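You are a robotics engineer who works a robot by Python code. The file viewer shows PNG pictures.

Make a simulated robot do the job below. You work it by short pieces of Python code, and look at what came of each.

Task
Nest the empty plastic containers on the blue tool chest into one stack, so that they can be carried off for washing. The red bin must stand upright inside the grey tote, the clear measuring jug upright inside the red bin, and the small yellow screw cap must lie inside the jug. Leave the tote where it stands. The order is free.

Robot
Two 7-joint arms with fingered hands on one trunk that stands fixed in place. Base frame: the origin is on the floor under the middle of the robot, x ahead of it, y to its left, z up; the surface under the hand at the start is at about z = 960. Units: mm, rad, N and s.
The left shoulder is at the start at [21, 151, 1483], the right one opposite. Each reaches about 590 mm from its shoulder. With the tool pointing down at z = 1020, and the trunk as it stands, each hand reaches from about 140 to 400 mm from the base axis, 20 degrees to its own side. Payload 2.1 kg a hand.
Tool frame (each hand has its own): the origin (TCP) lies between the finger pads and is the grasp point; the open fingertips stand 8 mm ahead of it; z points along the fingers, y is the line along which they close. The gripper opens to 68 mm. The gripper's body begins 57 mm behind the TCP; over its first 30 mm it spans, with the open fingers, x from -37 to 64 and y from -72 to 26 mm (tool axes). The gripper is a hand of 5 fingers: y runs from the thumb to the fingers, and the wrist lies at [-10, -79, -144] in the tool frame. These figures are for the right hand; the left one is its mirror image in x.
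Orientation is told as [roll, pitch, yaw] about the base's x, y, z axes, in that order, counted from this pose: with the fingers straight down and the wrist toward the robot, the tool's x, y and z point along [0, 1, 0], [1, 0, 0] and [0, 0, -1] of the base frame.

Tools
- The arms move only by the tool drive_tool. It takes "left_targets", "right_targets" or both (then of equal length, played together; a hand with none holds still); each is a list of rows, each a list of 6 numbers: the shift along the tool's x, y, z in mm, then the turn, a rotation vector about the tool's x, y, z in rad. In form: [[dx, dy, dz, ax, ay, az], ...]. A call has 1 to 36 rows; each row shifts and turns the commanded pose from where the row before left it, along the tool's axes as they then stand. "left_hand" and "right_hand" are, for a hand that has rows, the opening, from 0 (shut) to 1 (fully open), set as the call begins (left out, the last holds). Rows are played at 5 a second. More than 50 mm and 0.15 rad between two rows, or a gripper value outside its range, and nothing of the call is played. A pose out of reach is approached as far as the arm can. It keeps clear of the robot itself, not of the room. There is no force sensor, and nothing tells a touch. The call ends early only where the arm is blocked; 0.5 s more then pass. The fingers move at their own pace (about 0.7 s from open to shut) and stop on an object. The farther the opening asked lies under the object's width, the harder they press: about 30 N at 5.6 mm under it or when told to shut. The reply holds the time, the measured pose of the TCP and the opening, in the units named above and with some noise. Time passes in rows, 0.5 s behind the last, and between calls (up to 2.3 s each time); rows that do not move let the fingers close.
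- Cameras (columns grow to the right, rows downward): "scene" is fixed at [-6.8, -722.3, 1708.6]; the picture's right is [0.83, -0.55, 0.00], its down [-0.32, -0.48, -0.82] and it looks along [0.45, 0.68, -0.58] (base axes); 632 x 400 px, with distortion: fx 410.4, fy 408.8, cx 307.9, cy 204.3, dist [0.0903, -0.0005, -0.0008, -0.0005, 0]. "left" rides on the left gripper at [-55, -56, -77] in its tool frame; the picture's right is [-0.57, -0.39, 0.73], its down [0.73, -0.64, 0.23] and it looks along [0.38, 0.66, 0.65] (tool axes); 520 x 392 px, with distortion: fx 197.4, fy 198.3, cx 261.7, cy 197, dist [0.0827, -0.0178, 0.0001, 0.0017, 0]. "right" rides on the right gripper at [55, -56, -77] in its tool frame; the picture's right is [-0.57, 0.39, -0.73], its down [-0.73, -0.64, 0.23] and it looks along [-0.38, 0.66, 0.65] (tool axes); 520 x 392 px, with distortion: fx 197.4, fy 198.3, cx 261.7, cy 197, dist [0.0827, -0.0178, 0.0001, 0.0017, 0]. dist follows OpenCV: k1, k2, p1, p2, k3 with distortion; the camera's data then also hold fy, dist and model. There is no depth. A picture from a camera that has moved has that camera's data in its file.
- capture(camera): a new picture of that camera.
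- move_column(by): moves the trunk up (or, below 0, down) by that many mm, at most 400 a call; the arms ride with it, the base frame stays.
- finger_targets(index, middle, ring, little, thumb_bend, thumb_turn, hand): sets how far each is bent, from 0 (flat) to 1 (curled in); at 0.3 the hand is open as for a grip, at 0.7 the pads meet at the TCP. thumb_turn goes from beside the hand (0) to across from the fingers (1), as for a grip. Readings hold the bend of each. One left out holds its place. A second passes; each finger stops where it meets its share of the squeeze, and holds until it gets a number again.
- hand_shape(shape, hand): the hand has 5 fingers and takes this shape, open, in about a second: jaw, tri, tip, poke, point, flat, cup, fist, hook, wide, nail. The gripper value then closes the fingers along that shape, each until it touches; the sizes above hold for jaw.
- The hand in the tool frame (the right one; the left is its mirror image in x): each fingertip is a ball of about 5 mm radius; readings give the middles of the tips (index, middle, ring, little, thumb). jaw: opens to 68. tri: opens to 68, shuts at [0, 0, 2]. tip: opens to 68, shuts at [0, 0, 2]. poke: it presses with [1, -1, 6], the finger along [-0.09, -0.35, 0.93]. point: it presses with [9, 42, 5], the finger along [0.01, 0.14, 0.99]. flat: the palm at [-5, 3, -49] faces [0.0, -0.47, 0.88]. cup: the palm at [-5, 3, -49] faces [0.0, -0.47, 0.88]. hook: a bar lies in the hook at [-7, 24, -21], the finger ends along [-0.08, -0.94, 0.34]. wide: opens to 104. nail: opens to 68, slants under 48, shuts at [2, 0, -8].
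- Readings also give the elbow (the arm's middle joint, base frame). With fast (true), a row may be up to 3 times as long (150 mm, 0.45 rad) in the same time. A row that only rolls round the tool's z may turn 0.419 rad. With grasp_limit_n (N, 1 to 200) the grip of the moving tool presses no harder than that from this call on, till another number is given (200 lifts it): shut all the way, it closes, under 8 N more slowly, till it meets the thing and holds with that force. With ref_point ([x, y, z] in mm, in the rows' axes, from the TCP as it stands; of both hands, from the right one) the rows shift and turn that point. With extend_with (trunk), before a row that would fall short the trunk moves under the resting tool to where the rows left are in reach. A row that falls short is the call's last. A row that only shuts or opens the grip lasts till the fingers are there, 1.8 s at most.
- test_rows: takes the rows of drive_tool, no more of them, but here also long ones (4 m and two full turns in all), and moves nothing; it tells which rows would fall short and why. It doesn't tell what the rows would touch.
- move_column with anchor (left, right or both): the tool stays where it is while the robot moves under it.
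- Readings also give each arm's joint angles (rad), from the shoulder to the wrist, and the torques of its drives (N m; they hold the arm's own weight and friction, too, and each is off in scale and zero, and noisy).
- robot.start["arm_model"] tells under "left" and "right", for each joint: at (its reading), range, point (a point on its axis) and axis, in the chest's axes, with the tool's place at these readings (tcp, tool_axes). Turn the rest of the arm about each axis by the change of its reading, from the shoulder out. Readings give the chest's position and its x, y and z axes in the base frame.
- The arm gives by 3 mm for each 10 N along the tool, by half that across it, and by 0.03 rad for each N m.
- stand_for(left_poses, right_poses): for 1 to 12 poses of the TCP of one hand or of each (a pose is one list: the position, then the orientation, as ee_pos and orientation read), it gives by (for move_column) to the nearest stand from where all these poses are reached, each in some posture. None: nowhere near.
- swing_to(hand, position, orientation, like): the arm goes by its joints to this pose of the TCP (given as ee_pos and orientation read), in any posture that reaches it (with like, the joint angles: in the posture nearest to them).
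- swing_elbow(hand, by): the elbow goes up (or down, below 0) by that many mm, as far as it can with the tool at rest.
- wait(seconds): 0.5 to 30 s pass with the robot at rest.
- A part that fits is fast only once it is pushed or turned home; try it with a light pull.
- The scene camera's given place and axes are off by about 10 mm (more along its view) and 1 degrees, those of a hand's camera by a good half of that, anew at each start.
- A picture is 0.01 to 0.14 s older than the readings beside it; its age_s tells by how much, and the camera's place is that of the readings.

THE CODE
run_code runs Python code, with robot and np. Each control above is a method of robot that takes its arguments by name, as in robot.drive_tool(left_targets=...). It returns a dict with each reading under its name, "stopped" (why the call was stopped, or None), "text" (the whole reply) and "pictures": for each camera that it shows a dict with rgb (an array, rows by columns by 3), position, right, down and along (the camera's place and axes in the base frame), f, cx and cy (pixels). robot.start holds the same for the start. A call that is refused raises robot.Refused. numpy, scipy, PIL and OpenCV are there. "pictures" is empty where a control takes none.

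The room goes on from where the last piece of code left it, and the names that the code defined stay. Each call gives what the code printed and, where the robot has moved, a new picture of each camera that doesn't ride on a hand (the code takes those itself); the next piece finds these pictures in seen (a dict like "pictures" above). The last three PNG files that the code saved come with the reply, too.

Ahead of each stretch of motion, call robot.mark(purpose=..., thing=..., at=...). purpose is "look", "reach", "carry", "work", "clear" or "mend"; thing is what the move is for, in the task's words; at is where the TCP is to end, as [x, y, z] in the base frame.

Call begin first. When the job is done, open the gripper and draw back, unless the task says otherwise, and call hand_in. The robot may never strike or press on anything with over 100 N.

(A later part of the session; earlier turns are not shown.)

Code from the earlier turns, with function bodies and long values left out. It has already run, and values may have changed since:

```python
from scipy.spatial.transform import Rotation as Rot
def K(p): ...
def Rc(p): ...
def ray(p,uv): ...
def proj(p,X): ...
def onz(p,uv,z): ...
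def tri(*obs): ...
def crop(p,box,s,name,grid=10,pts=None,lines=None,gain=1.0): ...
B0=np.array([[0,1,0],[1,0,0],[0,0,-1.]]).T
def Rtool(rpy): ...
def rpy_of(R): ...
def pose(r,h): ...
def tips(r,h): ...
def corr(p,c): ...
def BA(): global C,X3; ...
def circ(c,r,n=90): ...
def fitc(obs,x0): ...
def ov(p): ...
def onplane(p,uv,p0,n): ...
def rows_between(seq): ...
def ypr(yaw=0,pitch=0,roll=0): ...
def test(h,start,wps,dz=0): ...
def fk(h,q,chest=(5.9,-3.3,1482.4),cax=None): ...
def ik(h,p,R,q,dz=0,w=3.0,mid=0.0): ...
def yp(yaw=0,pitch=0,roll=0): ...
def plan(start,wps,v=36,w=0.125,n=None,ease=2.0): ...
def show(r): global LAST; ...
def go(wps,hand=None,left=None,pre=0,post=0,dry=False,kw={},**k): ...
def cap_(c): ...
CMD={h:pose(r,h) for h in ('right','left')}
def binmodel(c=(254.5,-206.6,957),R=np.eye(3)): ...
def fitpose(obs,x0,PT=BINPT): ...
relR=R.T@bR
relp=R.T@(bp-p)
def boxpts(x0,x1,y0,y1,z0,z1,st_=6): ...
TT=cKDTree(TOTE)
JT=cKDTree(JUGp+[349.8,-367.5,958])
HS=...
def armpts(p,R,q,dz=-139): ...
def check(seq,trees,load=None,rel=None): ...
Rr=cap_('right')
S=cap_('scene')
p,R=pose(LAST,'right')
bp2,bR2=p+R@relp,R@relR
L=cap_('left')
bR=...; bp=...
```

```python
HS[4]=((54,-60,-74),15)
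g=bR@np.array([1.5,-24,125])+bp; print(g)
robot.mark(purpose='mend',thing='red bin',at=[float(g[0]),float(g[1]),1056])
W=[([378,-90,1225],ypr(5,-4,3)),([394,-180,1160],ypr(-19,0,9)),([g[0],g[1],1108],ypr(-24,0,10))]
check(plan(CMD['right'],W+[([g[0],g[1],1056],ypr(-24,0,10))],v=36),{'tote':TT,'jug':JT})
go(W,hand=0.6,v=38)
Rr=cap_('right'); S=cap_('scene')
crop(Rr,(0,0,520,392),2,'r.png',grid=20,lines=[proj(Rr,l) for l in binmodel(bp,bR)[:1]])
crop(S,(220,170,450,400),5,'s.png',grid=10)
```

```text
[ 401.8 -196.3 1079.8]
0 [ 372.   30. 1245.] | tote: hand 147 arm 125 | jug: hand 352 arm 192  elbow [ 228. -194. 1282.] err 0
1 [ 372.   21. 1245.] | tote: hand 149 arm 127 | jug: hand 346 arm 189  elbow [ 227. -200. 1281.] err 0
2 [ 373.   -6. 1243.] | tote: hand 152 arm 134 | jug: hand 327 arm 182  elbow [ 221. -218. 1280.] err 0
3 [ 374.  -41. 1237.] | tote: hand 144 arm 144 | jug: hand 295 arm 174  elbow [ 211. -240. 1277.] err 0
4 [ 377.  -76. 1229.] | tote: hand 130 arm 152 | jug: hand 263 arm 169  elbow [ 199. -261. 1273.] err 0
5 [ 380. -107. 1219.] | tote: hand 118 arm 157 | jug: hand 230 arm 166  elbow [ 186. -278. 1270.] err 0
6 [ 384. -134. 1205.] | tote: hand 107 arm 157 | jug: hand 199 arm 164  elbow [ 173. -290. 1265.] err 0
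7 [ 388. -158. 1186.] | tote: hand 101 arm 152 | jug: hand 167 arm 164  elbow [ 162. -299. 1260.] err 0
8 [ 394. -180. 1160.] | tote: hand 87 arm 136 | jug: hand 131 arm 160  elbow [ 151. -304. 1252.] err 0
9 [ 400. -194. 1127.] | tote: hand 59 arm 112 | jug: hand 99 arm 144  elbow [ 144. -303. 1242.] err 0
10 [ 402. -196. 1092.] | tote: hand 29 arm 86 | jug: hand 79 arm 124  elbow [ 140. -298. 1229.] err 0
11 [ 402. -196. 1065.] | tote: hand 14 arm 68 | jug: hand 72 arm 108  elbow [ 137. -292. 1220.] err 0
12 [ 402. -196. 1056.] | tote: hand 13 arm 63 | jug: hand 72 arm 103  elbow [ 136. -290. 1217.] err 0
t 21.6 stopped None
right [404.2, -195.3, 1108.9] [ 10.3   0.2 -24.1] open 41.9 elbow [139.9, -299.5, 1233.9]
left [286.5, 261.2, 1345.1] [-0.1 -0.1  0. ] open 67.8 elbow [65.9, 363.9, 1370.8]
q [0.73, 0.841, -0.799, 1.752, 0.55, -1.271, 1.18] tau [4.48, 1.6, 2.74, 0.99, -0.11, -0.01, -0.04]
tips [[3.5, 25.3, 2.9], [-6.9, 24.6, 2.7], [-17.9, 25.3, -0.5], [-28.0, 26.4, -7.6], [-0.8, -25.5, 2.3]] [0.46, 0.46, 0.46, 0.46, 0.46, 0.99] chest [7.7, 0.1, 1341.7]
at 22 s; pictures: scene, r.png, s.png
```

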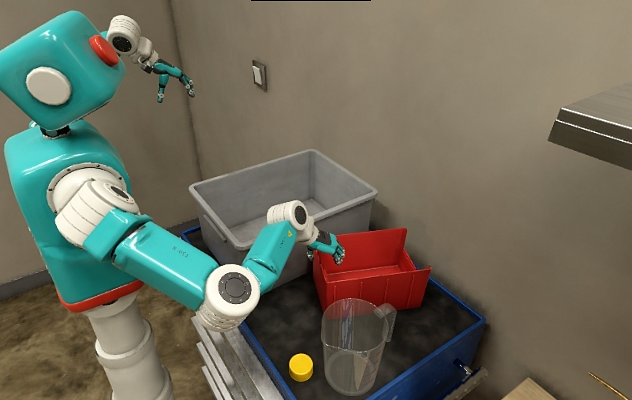

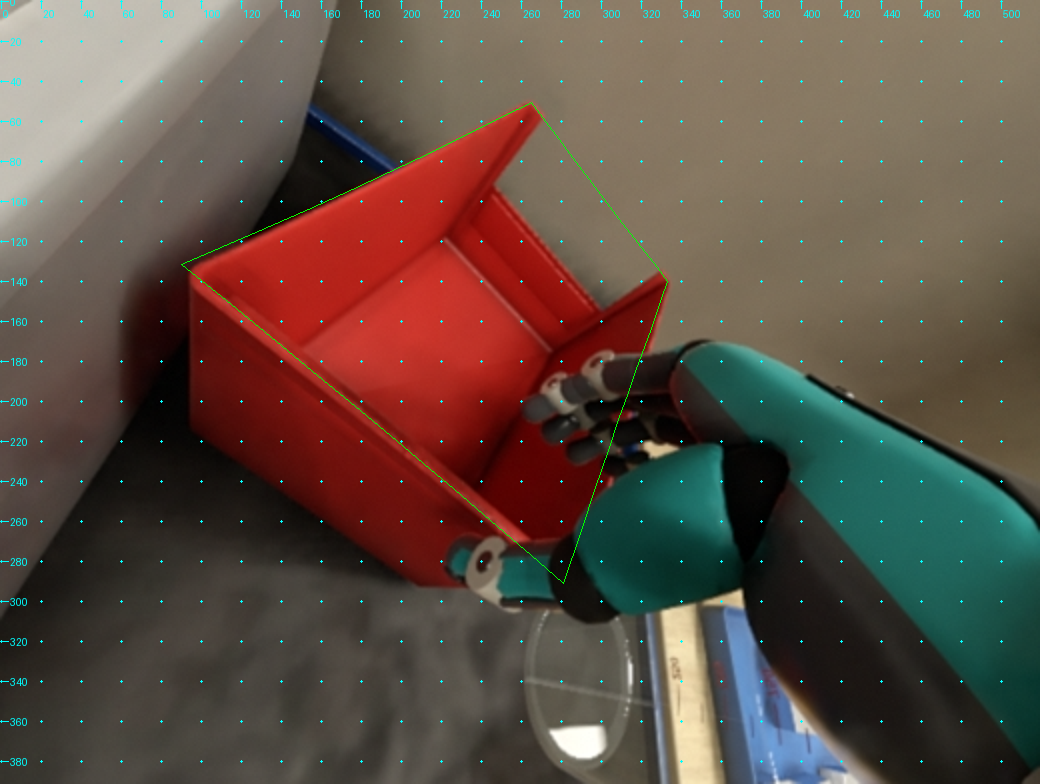

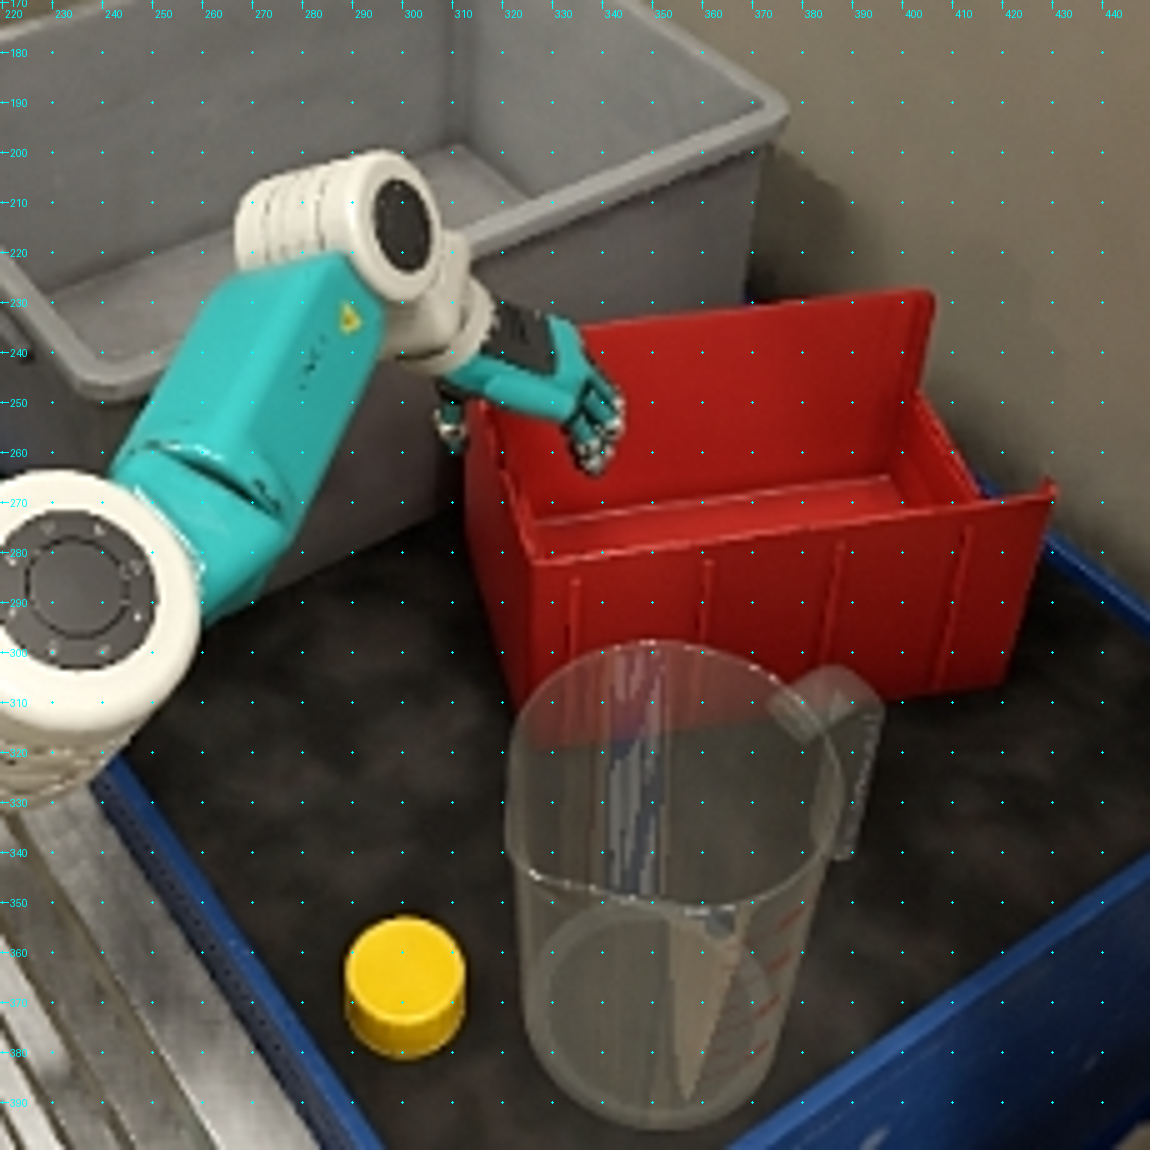

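```python
go([([g[0]-1,g[1]-0.5,1055],ypr(-24,0,10))],v=25,kw=dict(grasp_limit_n=20))
r=robot.finger_targets(index=0.76,middle=0.705,ring=0.685,little=0.67,thumb_bend=0.76,thumb_turn=1.0,hand='right'); show(r); print(r['text'])
Rr=cap_('right'); S=cap_('scene')
crop(Rr,(0,0,520,392),2,'r.png',grid=20,lines=[proj(Rr,l) for l in binmodel(bp,bR)[:1]])
crop(S,(220,170,450,400),5,'s.png',grid=10,lines=[proj(S,l) for l in binmodel(bp,bR)[:1]])
```

```text
t 22.8 stopped None
right [402.5, -195.6, 1054.9] [ 10.2   0.2 -24.1] open 41.9 elbow [135.6, -290.4, 1215.2]
left [286.5, 261.3, 1345.1] [-0.1 -0.1  0. ] open 67.8 elbow [65.9, 363.9, 1370.8]
q [0.627, 0.78, -0.836, 1.621, 0.436, -1.107, 1.204] tau [3.75, 1.67, 2.4, 1.04, -0.14, 0.08, -0.02]
tips [[3.5, 25.3, 2.9], [-6.9, 24.6, 2.7], [-17.9, 25.3, -0.5], [-28.0, 26.4, -7.6], [-0.8, -25.5, 2.3]] [0.46, 0.46, 0.46, 0.46, 0.46, 0.99] chest [7.7, 0.2, 1341.7]
t 24.1 stopped None
right [402.4, -195.6, 1054.9] [ 10.2   0.2 -24.1] open 0.0 elbow [135.6, -290.4, 1215.2]
left [286.3, 261.3, 1345.1] [-0.1 -0.1  0. ] open 67.8 elbow [65.9, 363.9, 1370.8]
q [0.627, 0.782, -0.836, 1.623, 0.435, -1.105, 1.204] tau [4.41, 2.58, 2.85, 1.34, -0.12, 0.11, 0.0]
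tips [[4.9, 6.2, 1.5], [-6.9, 7.7, 4.0], [-18.1, 7.1, 0.8], [-26.6, 9.5, -7.3], [0.3, -2.0, -0.6]] [0.71, 0.66, 0.67, 0.67, 0.7, 1.0] chest [7.8, 0.2, 1341.7]
time: 24.1
left_ee_pos: [286.3, 261.3, 1345.1]
left_orientation: [-0.001, -0.001, 0.0]
left_opening: 67.8
left_shape: jaw
left_bend: [0.3, 0.3, 0.3, 0.3, 0.3, 0.97]
left_fingertips: [[-4.1, 38.5, 3.2], [7.4, 38.4, 3.6], [18.0, 38.2, 0.5], [27.6, 37.0, -12.8], [0.7, -38.9, 0.7]]
left_joint angles: [2.117, 1.445, -1.4, 2.056, -1.56, 1.625, -2.531]
left_joint torques: [2.42, -2.45, 1.59, -0.31, -0.17, -0.21, -0.01]
left_elbow: [65.9, 363.9, 1370.8]
right_ee_pos: [402.4, -195.6, 1054.9]
right_orientation: [0.178, 0.003, -0.42]
right_opening: 0.0
right_shape: fingers
right_bend: [0.71, 0.66, 0.67, 0.67, 0.7, 1.0]
right_fingertips: [[4.9, 6.2, 1.5], [-6.9, 7.7, 4.0], [-18.1, 7.1, 0.8], [-26.6, 9.5, -7.3], [0.3, -2.0, -0.6]]
right_joint angles: [0.627, 0.782, -0.836, 1.623, 0.435, -1.105, 1.204]
right_joint torques: [4.41, 2.58, 2.85, 1.34, -0.12, 0.11, 0.0]
right_elbow: [135.6, -290.4, 1215.2]
trunk travel left (down, up): [-581.0, 322.0]
chest position: [7.8, 0.2, 1341.7]
chest axes: [[0.9998, 0.0, -0.0199], [0.0, 1.0, -0.0005], [0.0199, 0.0005, 0.9998]]
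at 24 s; pictures: scene, r.png, s.png
```

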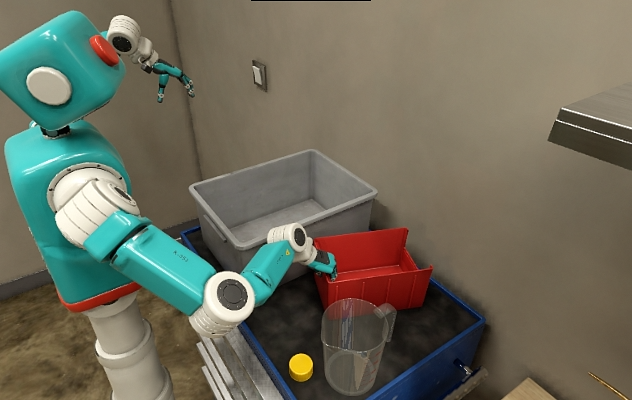

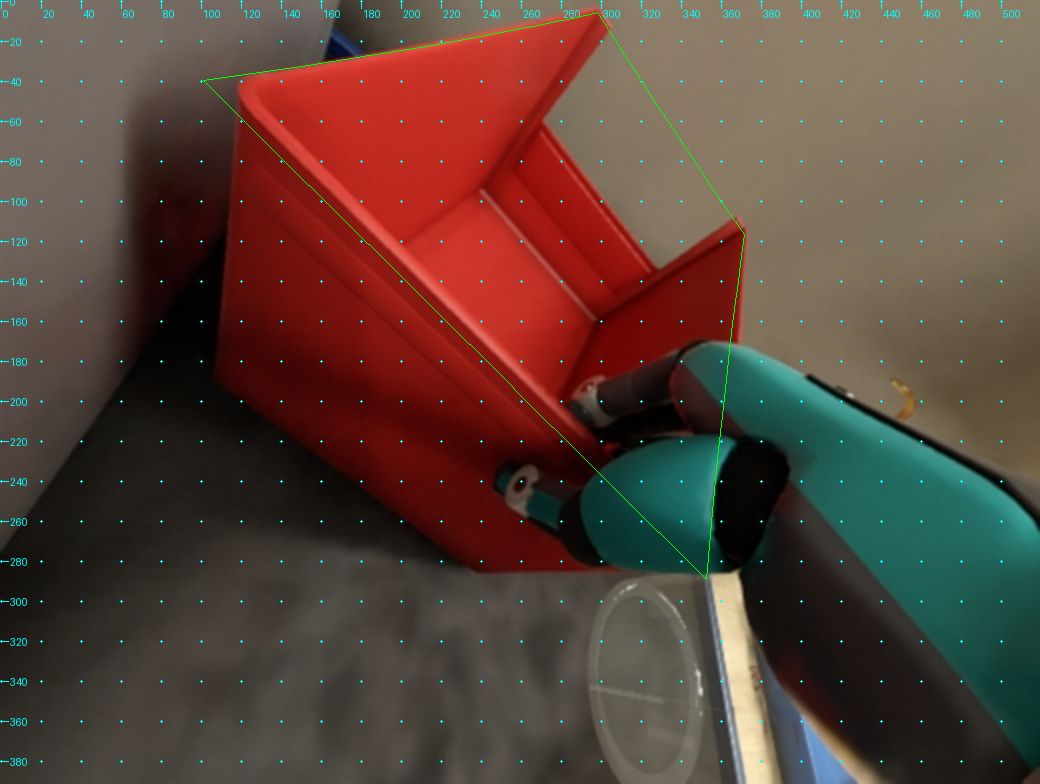

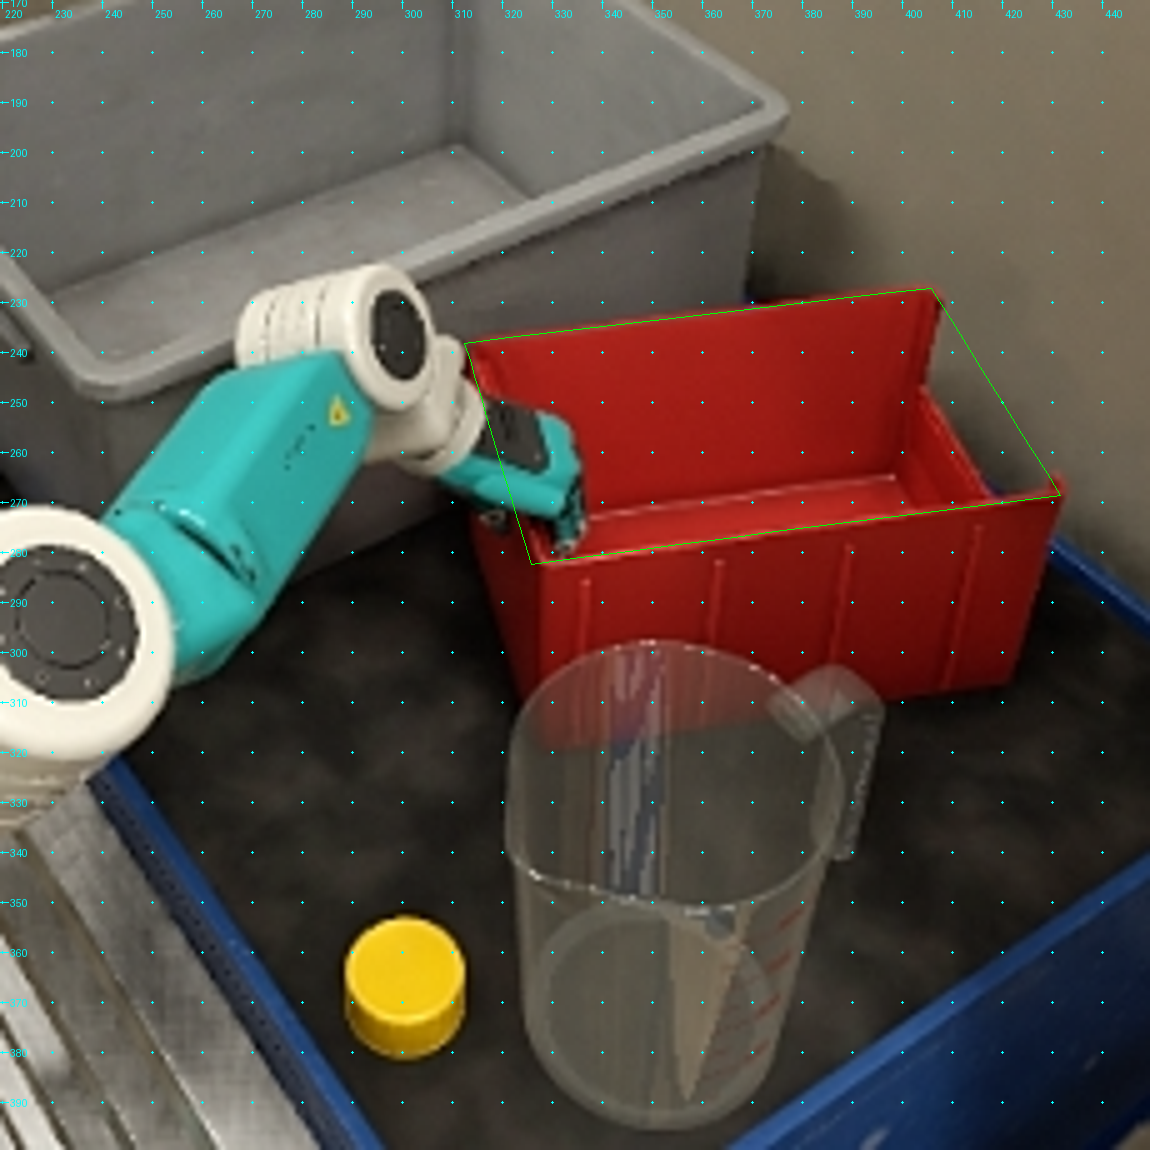

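```python
robot.mark(purpose='mend',thing='red bin',at=[360,-236,1056])
go([([360,-236,1056],ypr(-17,0,10))],v=16,w=0.05)
Rr=cap_('right'); S=cap_('scene')
crop(Rr,(0,0,520,392),2,'r.png',grid=20)
crop(S,(260,210,440,400),6,'s.png',grid=10)
```

```text
t 25.7 stopped None
right [361.0, -236.4, 1055.8] [  9.9  -0.1 -16.8] open 0.0 elbow [95.9, -333.3, 1237.5]
left [287.2, 260.4, 1345.4] [-0.1 -0.1  0. ] open 67.8 elbow [68.8, 364.6, 1372.6]
q [0.464, 1.063, -0.791, 1.792, 0.572, -0.909, 1.121] tau [3.3, 3.97, 3.44, 1.28, -0.06, 0.13, 0.06]
tips [[6.5, 6.7, 1.7], [-6.9, 7.7, 4.0], [-19.5, 7.3, 1.5], [-26.6, 9.5, -7.3], [2.4, -1.7, 0.3]] [0.7, 0.65, 0.67, 0.67, 0.72, 1.0] chest [7.6, -0.2, 1343.0]
at 26 s; pictures: scene, r.png, s.png
```

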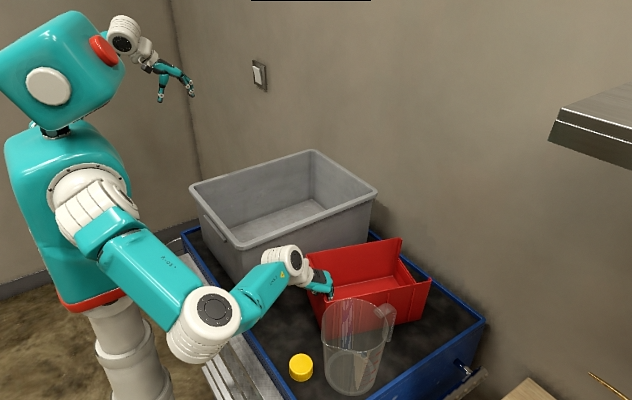

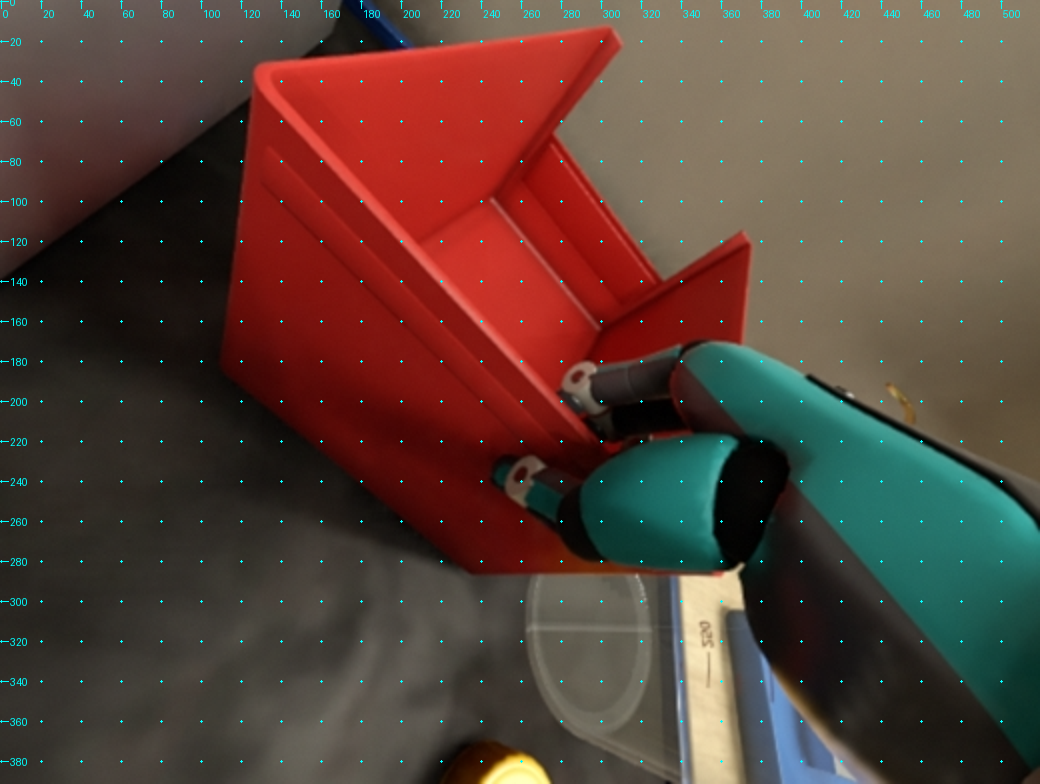

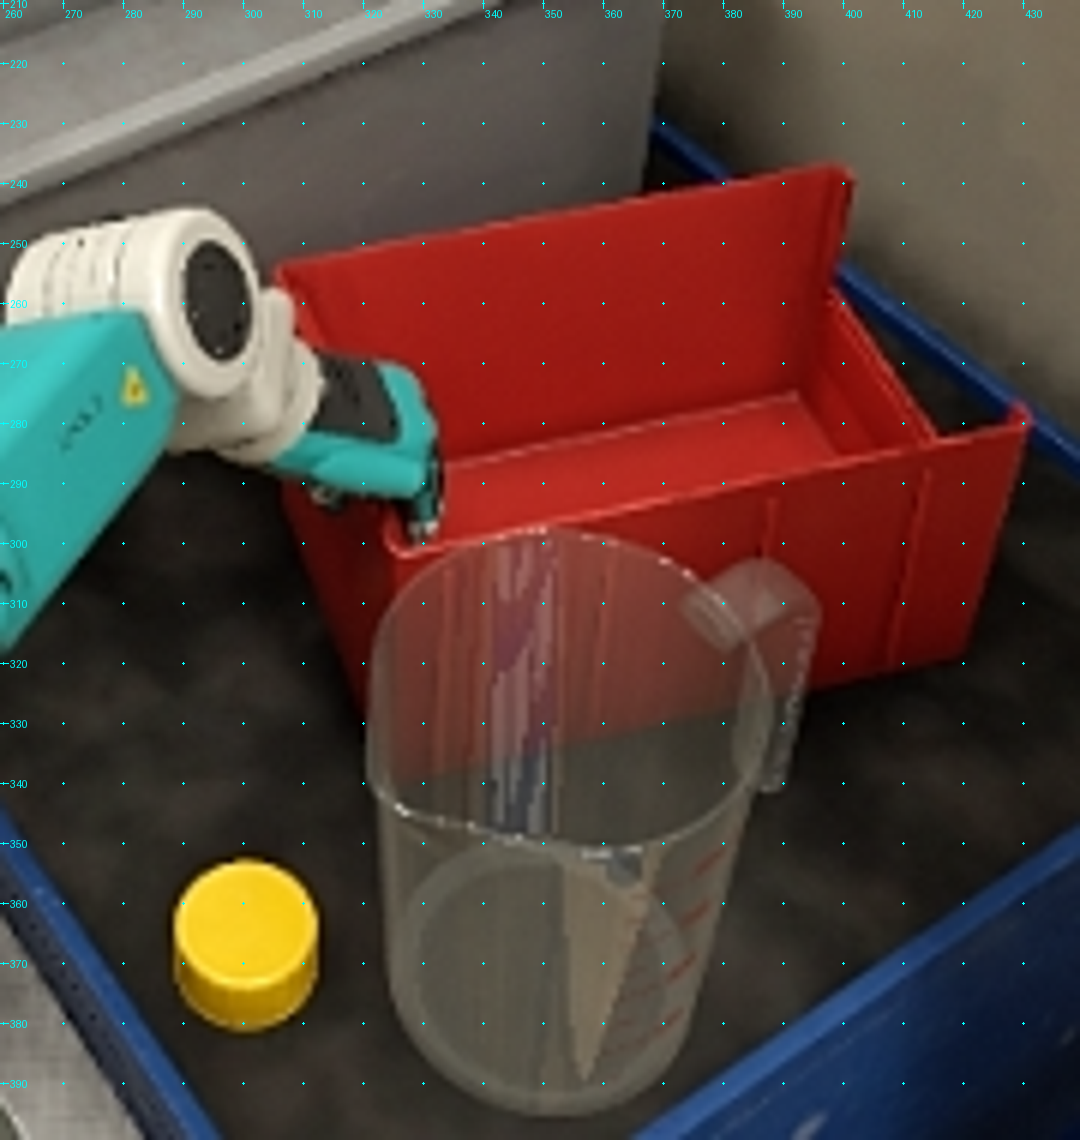

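```python
bp,bR=fitpose([(S,'NLt',(305.8,254.5)),(S,'NRt',(325.5,302)),(S,'FLt',(400,237.3)),(S,'FRt',(430.7,280)),(S,'NRb',(324.5,340)),(S,'FLf',(392.5,275.5)),(Rr,'FLt',(304.5,13.5)),(Rr,'NLt',(128,32)),(Rr,'NLb',(110,183)),(Rr,'NRb',(235,286)),(Rr,'FRt',(374,121)),(Rr,'FLf',(245.5,99))],[370,-210,957,0,0,-.3])
p,R=pose(LAST,'right'); print('TCP in bin',bR.T@(p-bp))
by=np.degrees(np.arctan2(bR[1,0],bR[0,0]))
g=bR@np.array([1.0,0,90])+bp; print(g,by)
W=[([g[0]-1,g[1]-0.5,g[2]],ypr(by-4,0,-6))]
check(plan(CMD['right'],W,v=14,w=0.1),{'tote':TT,'jug':JT})
```

```text
pos [ 369.5 -216.6  957.9] rpy [ -0.4  -0.1 -18.9] res [ 0.2 -0.6 -0.1 -0.8 -0.4 -0.   0.3 -0.2 -0.5  0.5 -0.6  0.3  0.3  0.4
  0.1  0.5 -1.3 -3.   0.5 -0.2  0.8 -0.7 -0.5  0.4]
TCP in bin [ -1.5 -22.2  97.8]
[ 370.5 -216.2 1047.9] -18.86388597774433
0 [ 360. -236. 1056.] | tote: hand 58 arm 108 | jug: hand 24 arm 82  elbow [  94. -331. 1239.] err 0
1 [ 361. -234. 1055.] | tote: hand 54 arm 103 | jug: hand 27 arm 85  elbow [  97. -328. 1237.] err 0
2 [ 363. -230. 1053.] | tote: hand 43 arm 88 | jug: hand 35 arm 93  elbow [ 106. -320. 1230.] err 0
3 [ 366. -223. 1051.] | tote: hand 29 arm 68 | jug: hand 46 arm 105  elbow [ 118. -307. 1222.] err 0
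4 [ 369. -218. 1049.] | tote: hand 20 arm 53 | jug: hand 55 arm 112  elbow [ 128. -297. 1217.] err 0
5 [ 370. -217. 1048.] | tote: hand 18 arm 49 | jug: hand 57 arm 114  elbow [ 131. -293. 1216.] err 0
at 26 s; pictures: none, as the robot has not moved
```

```python
robot.mark(purpose='mend',thing='red bin',at=[370,-217,1048])
go(W,v=14,w=0.1,hand=0.42,pre=1,kw=dict(grasp_limit_n=24))
r=robot.finger_targets(index=0.76,middle=0.69,ring=0.675,little=0.66,thumb_bend=0.77,thumb_turn=1.0,hand='right'); show(r)
Rr=cap_('right'); S=cap_('scene')
crop(Rr,(0,0,520,392),2,'r.png',grid=20,lines=[proj(Rr,l) for l in binmodel(bp,bR)[:1]])
crop(S,(260,210,440,400),6,'s.png',grid=10,lines=[proj(S,l) for l in binmodel(bp,bR)[:1]])
```

```text
t 28.2 stopped None
right [368.0, -215.2, 1048.9] [ -6.    0.1 -22.6] open 28.5 elbow [128.2, -295.9, 1214.3]
left [288.0, 260.8, 1344.3] [-0.1 -0.1  0. ] open 67.8 elbow [69.5, 363.9, 1372.8]
q [0.604, 0.815, -0.899, 1.74, 0.316, -1.346, 1.157] tau [4.24, 1.74, 2.29, 0.89, -0.19, -0.03, -0.02]
tips [[3.4, 18.3, 2.0], [-8.2, 18.7, 2.2], [-17.5, 18.3, 0.8], [-28.2, 20.4, -8.1], [0.3, -18.8, 1.5]] [0.54, 0.54, 0.53, 0.53, 0.53, 1.0] chest [7.3, 0.6, 1343.9]
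t 29.5 stopped None
right [367.9, -214.8, 1048.7] [ -6.    0.1 -22.6] open 0.1 elbow [128.2, -295.9, 1214.3]
left [288.2, 261.0, 1344.2] [-0.1 -0.1  0. ] open 67.8 elbow [66.6, 364.4, 1373.7]
q [0.604, 0.815, -0.901, 1.74, 0.316, -1.346, 1.157] tau [4.17, 2.06, 2.97, 1.0, -0.3, 0.03, 0.0]
tips [[4.7, 5.7, 0.8], [-6.8, 7.8, 2.4], [-18.0, 8.6, 0.7], [-27.6, 9.9, -7.7], [1.0, -0.3, 0.1]] [0.7, 0.66, 0.65, 0.65, 0.7, 1.0] chest [7.3, 0.9, 1343.8]
at 30 s; pictures: scene, r.png, s.png
```

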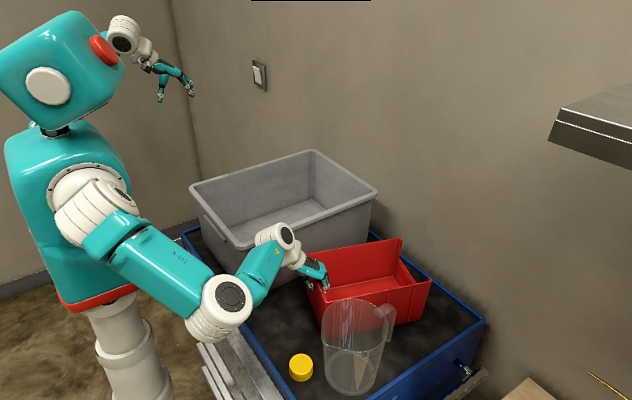

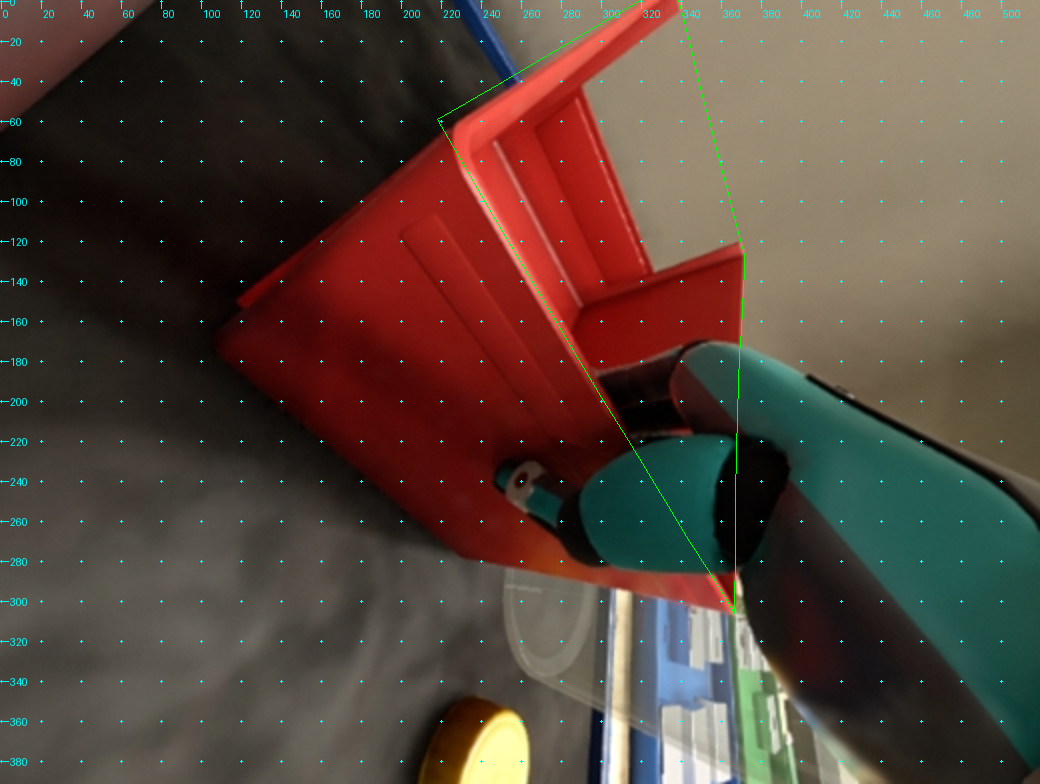

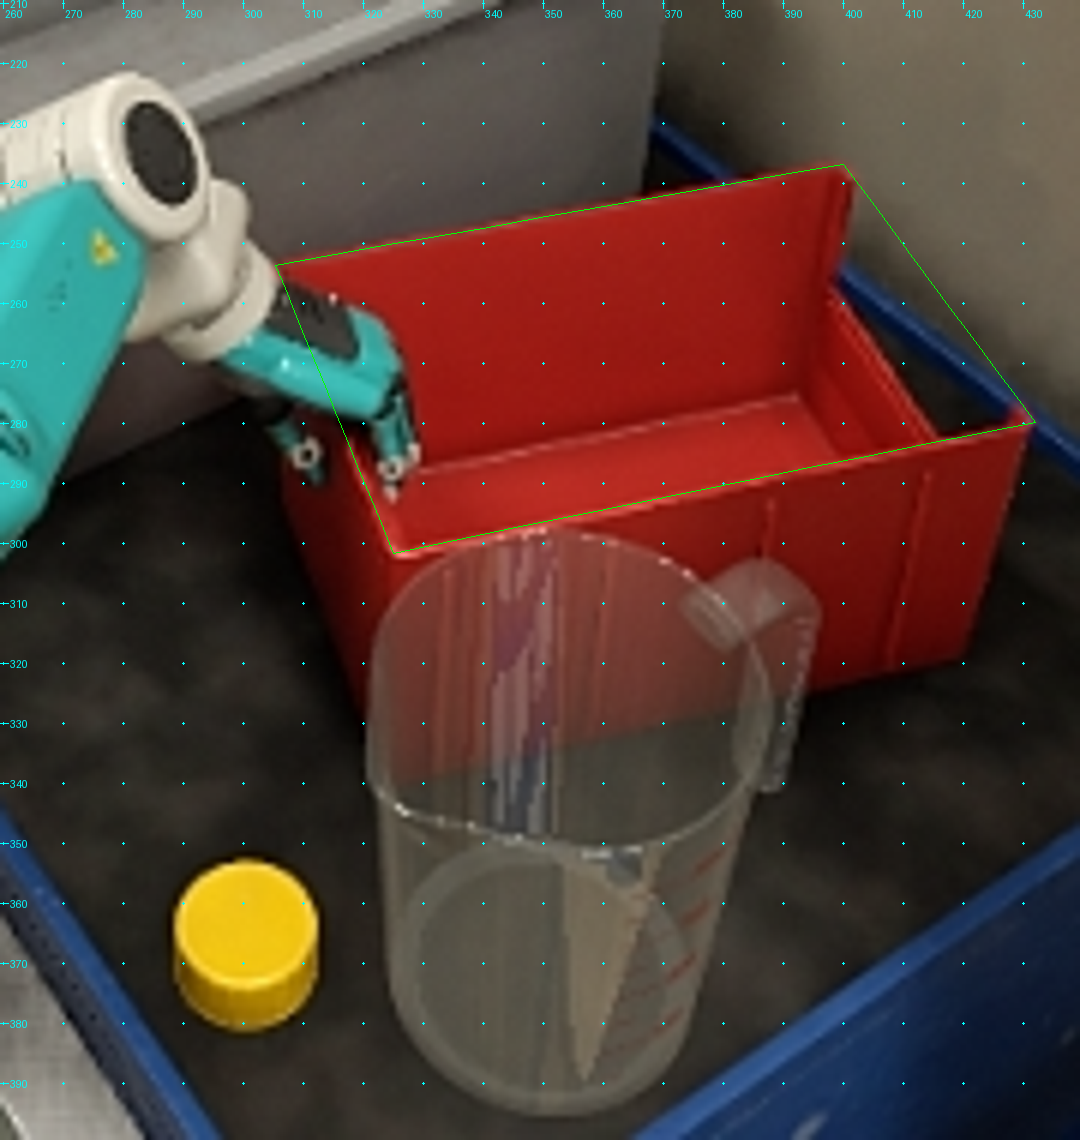

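```python
robot.mark(purpose='carry',thing='red bin',at=[375,30,1050])
go([([368,-217,1098],ypr(by+1,-5,-6))],v=16,w=0.05)
Ra=cap_('right')
r=robot.wait(seconds=2); show(r)
Rr=cap_('right'); S=cap_('scene')
crop(Ra,(0,0,520,392),2,'l.png',grid=20)
crop(Rr,(0,0,520,392),2,'r.png',grid=20)
crop(S,(260,190,450,380),6,'s.png',grid=10)
```

```text
t 31.2 stopped None
right [365.9, -217.0, 1098.4] [ -5.8  -4.6 -18.1] open 0.1 elbow [122.7, -316.1, 1234.0]
left [288.2, 260.4, 1344.3] [-0.1 -0.1  0. ] open 67.8 elbow [66.2, 363.7, 1371.4]
q [0.651, 0.941, -0.881, 1.953, 0.363, -1.401, 1.136] tau [5.19, 2.12, 3.81, 1.16, -0.63, 0.15, -0.02]
tips [[4.8, 9.0, 2.2], [-7.4, 7.6, 5.0], [-18.4, 7.1, 0.8], [-28.0, 9.3, -8.7], [1.8, 2.4, -1.2]] [0.67, 0.64, 0.67, 0.67, 0.69, 1.0] chest [8.1, 0.6, 1342.5]
t 33.2 stopped None
right [366.0, -216.8, 1098.3] [ -5.8  -4.5 -18.1] open 0.1 elbow [122.7, -316.1, 1234.0]
left [288.3, 260.3, 1344.2] [-0.1 -0.1  0. ] open 67.8 elbow [66.2, 363.7, 1371.4]
q [0.651, 0.941, -0.881, 1.953, 0.363, -1.401, 1.136] tau [4.93, 2.58, 4.01, 1.31, -0.67, 0.17, 0.01]
tips [[5.8, 9.6, 2.3], [-7.4, 7.6, 5.0], [-18.8, 7.5, -1.2], [-26.5, 8.4, -8.3], [1.8, 2.4, -1.2]] [0.67, 0.64, 0.69, 0.68, 0.69, 1.0] chest [8.2, 0.6, 1342.5]
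at 33 s; pictures: scene, l.png, r.png, s.png
```

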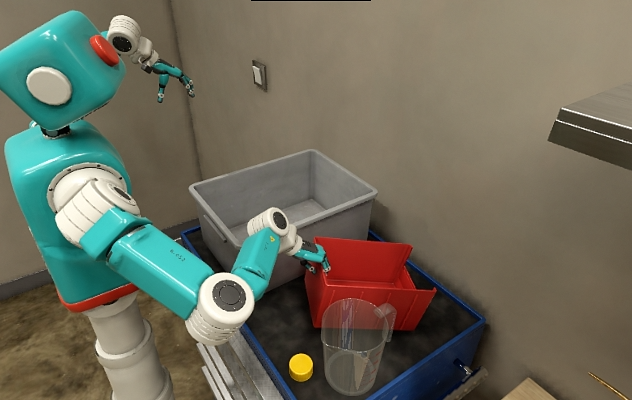

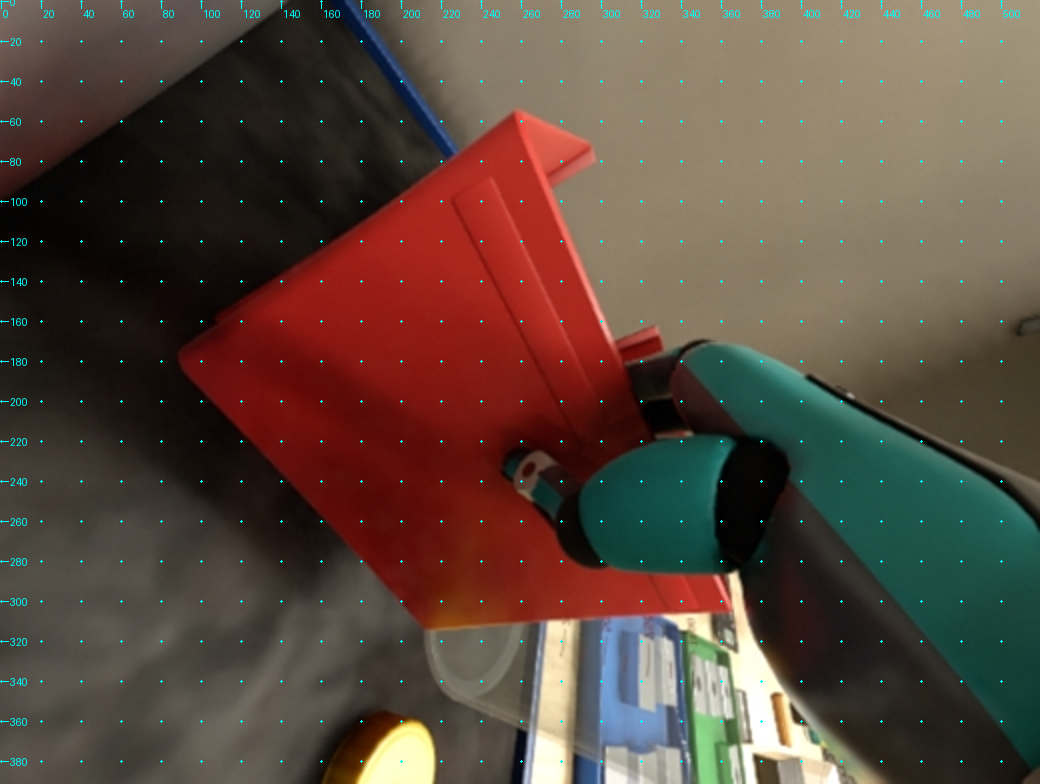

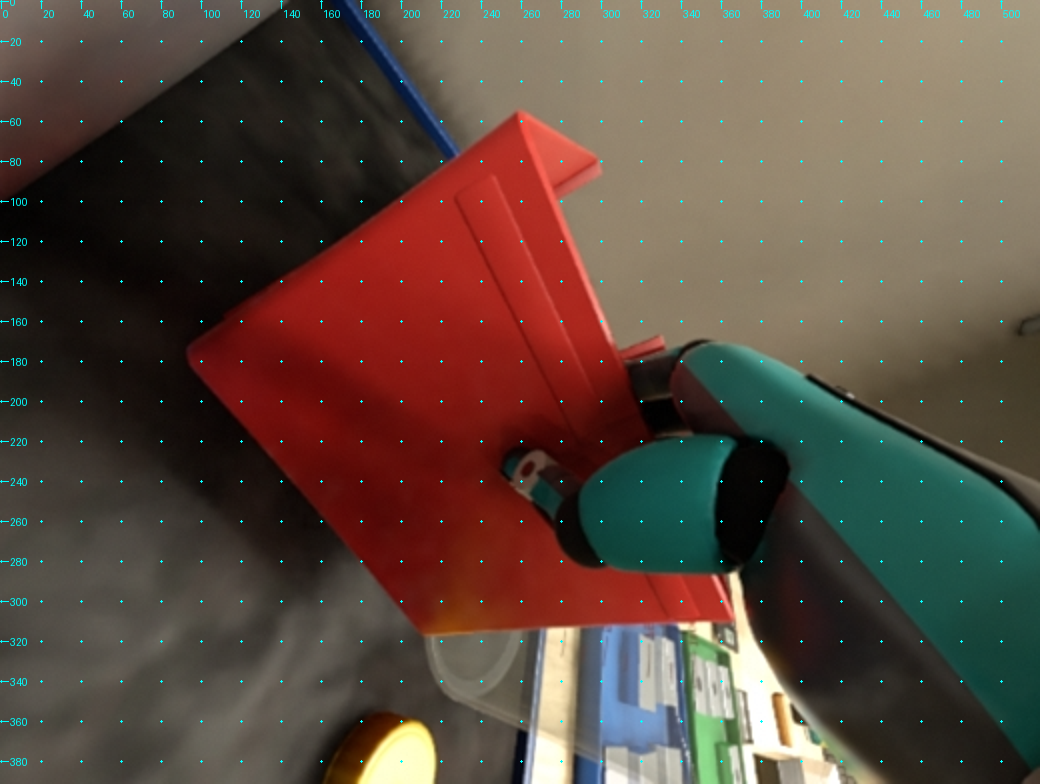

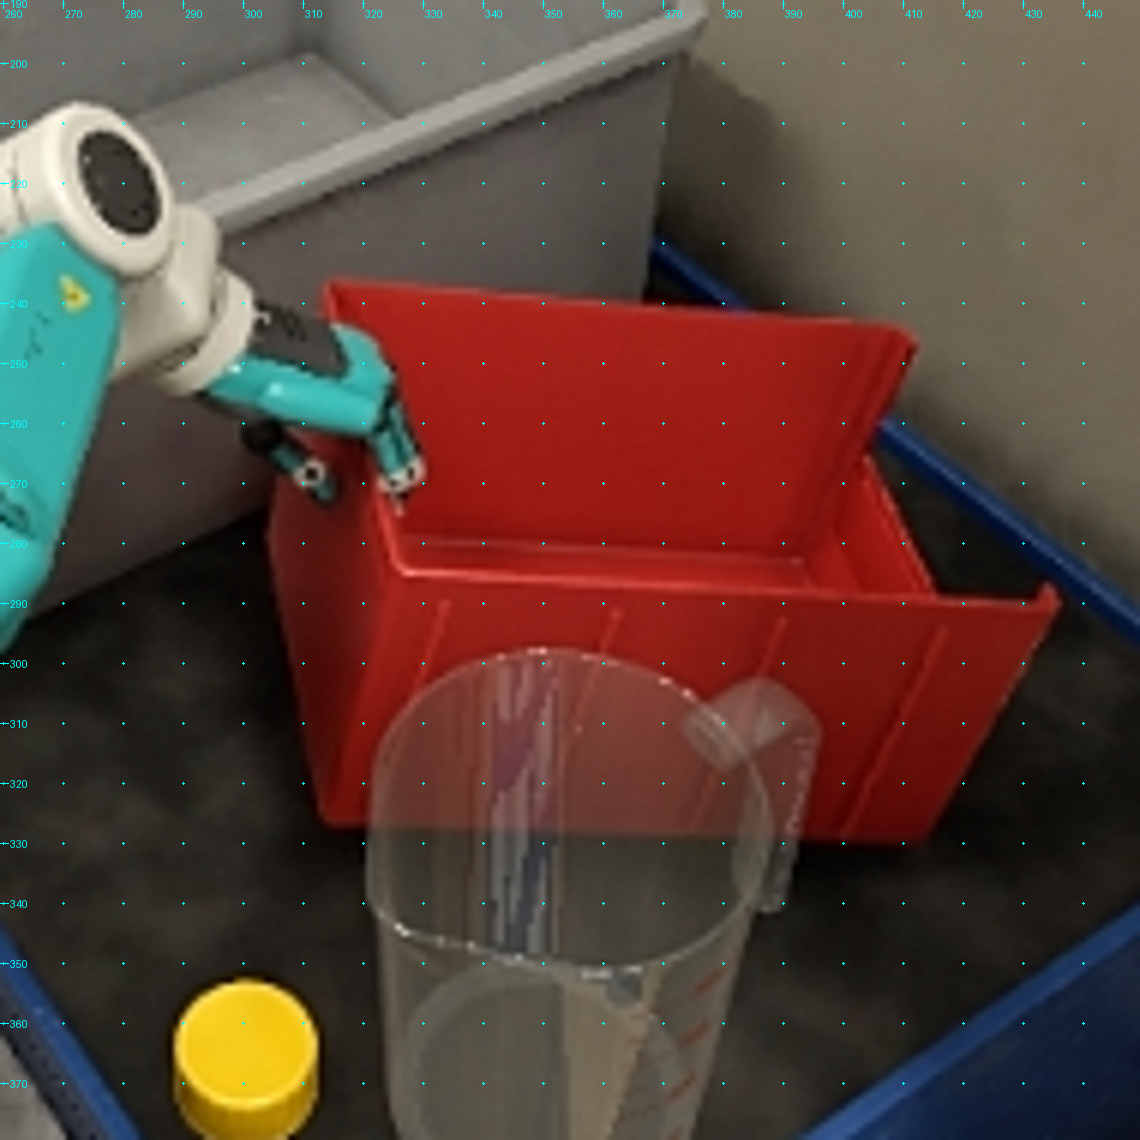

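```python
def relinfo(bp,bR):
    p,R=pose(LAST,'right'); relR=R.T@bR; relp=R.T@(bp-p)
    print('corners',[ (bR@np.array(c)+bp).round().tolist() for c in [(0,74,0),(0,-74,0),(234,74,0),(234,-74,0)]])
    print('rel rpy',np.degrees(Rot.from_matrix(B0@relR).as_euler('xyz')),'level hand',np.degrees(rpy_of(relR.T)),'TCP in bin',bR.T@(p-bp)); return relp,relR
x0=[360,-210,1010,0,.2,-.4]
relinfo(*fitpose([(Ra,'NLt',(258,55)),(Ra,'NLb',(88,177)),(Ra,'NRb',(212,314)),(Ra,'NRt',(365,305)),(Ra,'FLt',(295,72)),(Ra,'FRt',(330,167))],x0))
relinfo(*fitpose([(Rr,'NLt',(259.5,55)),(Rr,'NLb',(92,175)),(Rr,'NRb',(211,317)),(Rr,'NRt',(366,310)),(Rr,'FLt',(298,79)),(Rr,'FRt',(332,172))],x0))
bp,bR=fitpose([(S,'NLt',(313.5,236.3)),(S,'NRt',(326.5,285)),(S,'FLt',(410,244.5)),(S,'FRt',(435.7,290)),(S,'NRb',(313.5,327.5)),(S,'FLf',(393,283)),(Rr,'NLt',(259.5,55)),(Rr,'NLb',(92,175)),(Rr,'NRb',(211,317)),(Rr,'NRt',(366,310)),(Rr,'FLt',(298,79))],x0)
relp,relR=relinfo(bp,bR)
```

```text
pos [ 354.5 -211.8 1012.1] rpy [ -0.1  11.6 -24. ] res [-0.1  0.8 -2.2 -1.4  1.4  0.9  0.1 -2.4  0.9 -0.1  0.6  0.6]
corners [[385.0, -144.0, 1012.0], [324.0, -279.0, 1012.0], [594.0, -238.0, 965.0], [534.0, -373.0, 965.0]]
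rel rpy [ 5.4 16.6 -4.3] level hand [ -6.9 -16.1   6.1] TCP in bin [-5. -0. 87.]
pos [ 354.8 -211.4 1012.1] rpy [ -0.5  11.5 -26.3] res [-0.1  0.9 -2.  -1.5  0.8  0.9  0.2 -2.9  0.8 -0.2  0.8  0.9]
corners [[387.0, -145.0, 1011.0], [322.0, -278.0, 1013.0], [593.0, -247.0, 965.0], [528.0, -379.0, 966.0]]
rel rpy [ 4.8 16.7 -6.7] level hand [ -7.  -16.    8.3] TCP in bin [-5.  -0.7 87. ]
pos [ 354.3 -211.5 1011.9] rpy [ -0.5  11.4 -26.4] res [ 1.1 -0.2 -0.2 -1.3  1.1 -1.   0.8 -0.3 -0.3 -1.2 -0.1 -0.6 -0.2  2.2
 -2.1 -0.9  0.5  1.8  0.2 -1.2  1.2  0.3]
corners [[387.0, -145.0, 1011.0], [322.0, -278.0, 1013.0], [593.0, -247.0, 965.0], [527.0, -380.0, 966.0]]
rel rpy [ 4.9 16.6 -6.8] level hand [ -7.  -15.8   8.5] TCP in bin [-4.4 -0.4 87.2]
at 33 s; pictures: none, as the robot has not moved
```

```python
robot.mark(purpose='mend',thing='red bin',at=[366,-217,1098])
r=robot.finger_targets(middle=0.655,ring=0.63,little=0.62,hand='right'); show(r)
Ra=cap_('right')
r=robot.wait(seconds=1.5); show(r)
Rr=cap_('right'); S=cap_('scene')
crop(Ra,(0,0,520,392),2,'l.png',grid=20)
crop(Rr,(0,0,520,392),2,'r.png',grid=20)
crop(S,(260,190,450,380),6,'s.png',grid=10)
```

```text
t 34.5 stopped None
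right [366.0, -216.9, 1098.6] [ -6.   -4.4 -18. ] open 0.1 elbow [119.3, -314.1, 1237.0]
left [288.3, 260.4, 1344.2] [-0.1 -0.1  0. ] open 67.8 elbow [66.2, 363.7, 1371.4]
q [0.656, 0.939, -0.881, 1.951, 0.365, -1.407, 1.131] tau [4.62, 2.89, 4.03, 1.73, -0.65, 0.19, 0.07]
tips [[7.6, 8.7, 2.3], [-7.0, 10.2, 3.8], [-20.2, 11.7, -0.2], [-27.2, 16.1, -7.4], [2.9, 2.7, -1.3]] [0.65, 0.62, 0.62, 0.59, 0.7, 1.0] chest [8.2, 0.7, 1342.5]
t 36.0 stopped None
right [366.0, -216.9, 1098.6] [ -6.   -4.4 -18. ] open 0.1 elbow [125.2, -315.7, 1237.1]
left [288.3, 260.4, 1344.2] [-0.1 -0.1  0. ] open 67.8 elbow [66.2, 363.7, 1371.4]
q [0.656, 0.939, -0.881, 1.951, 0.367, -1.407, 1.131] tau [4.95, 2.61, 4.03, 1.49, -0.66, 0.2, 0.07]
tips [[8.6, 10.2, 2.0], [-6.0, 10.7, 2.0], [-19.0, 13.4, -1.4], [-26.3, 14.8, -7.4], [2.1, 3.3, -3.2]] [0.64, 0.63, 0.61, 0.6, 0.7, 1.0] chest [8.2, 0.7, 1342.5]
at 36 s; pictures: scene, l.png, r.png, s.png
```

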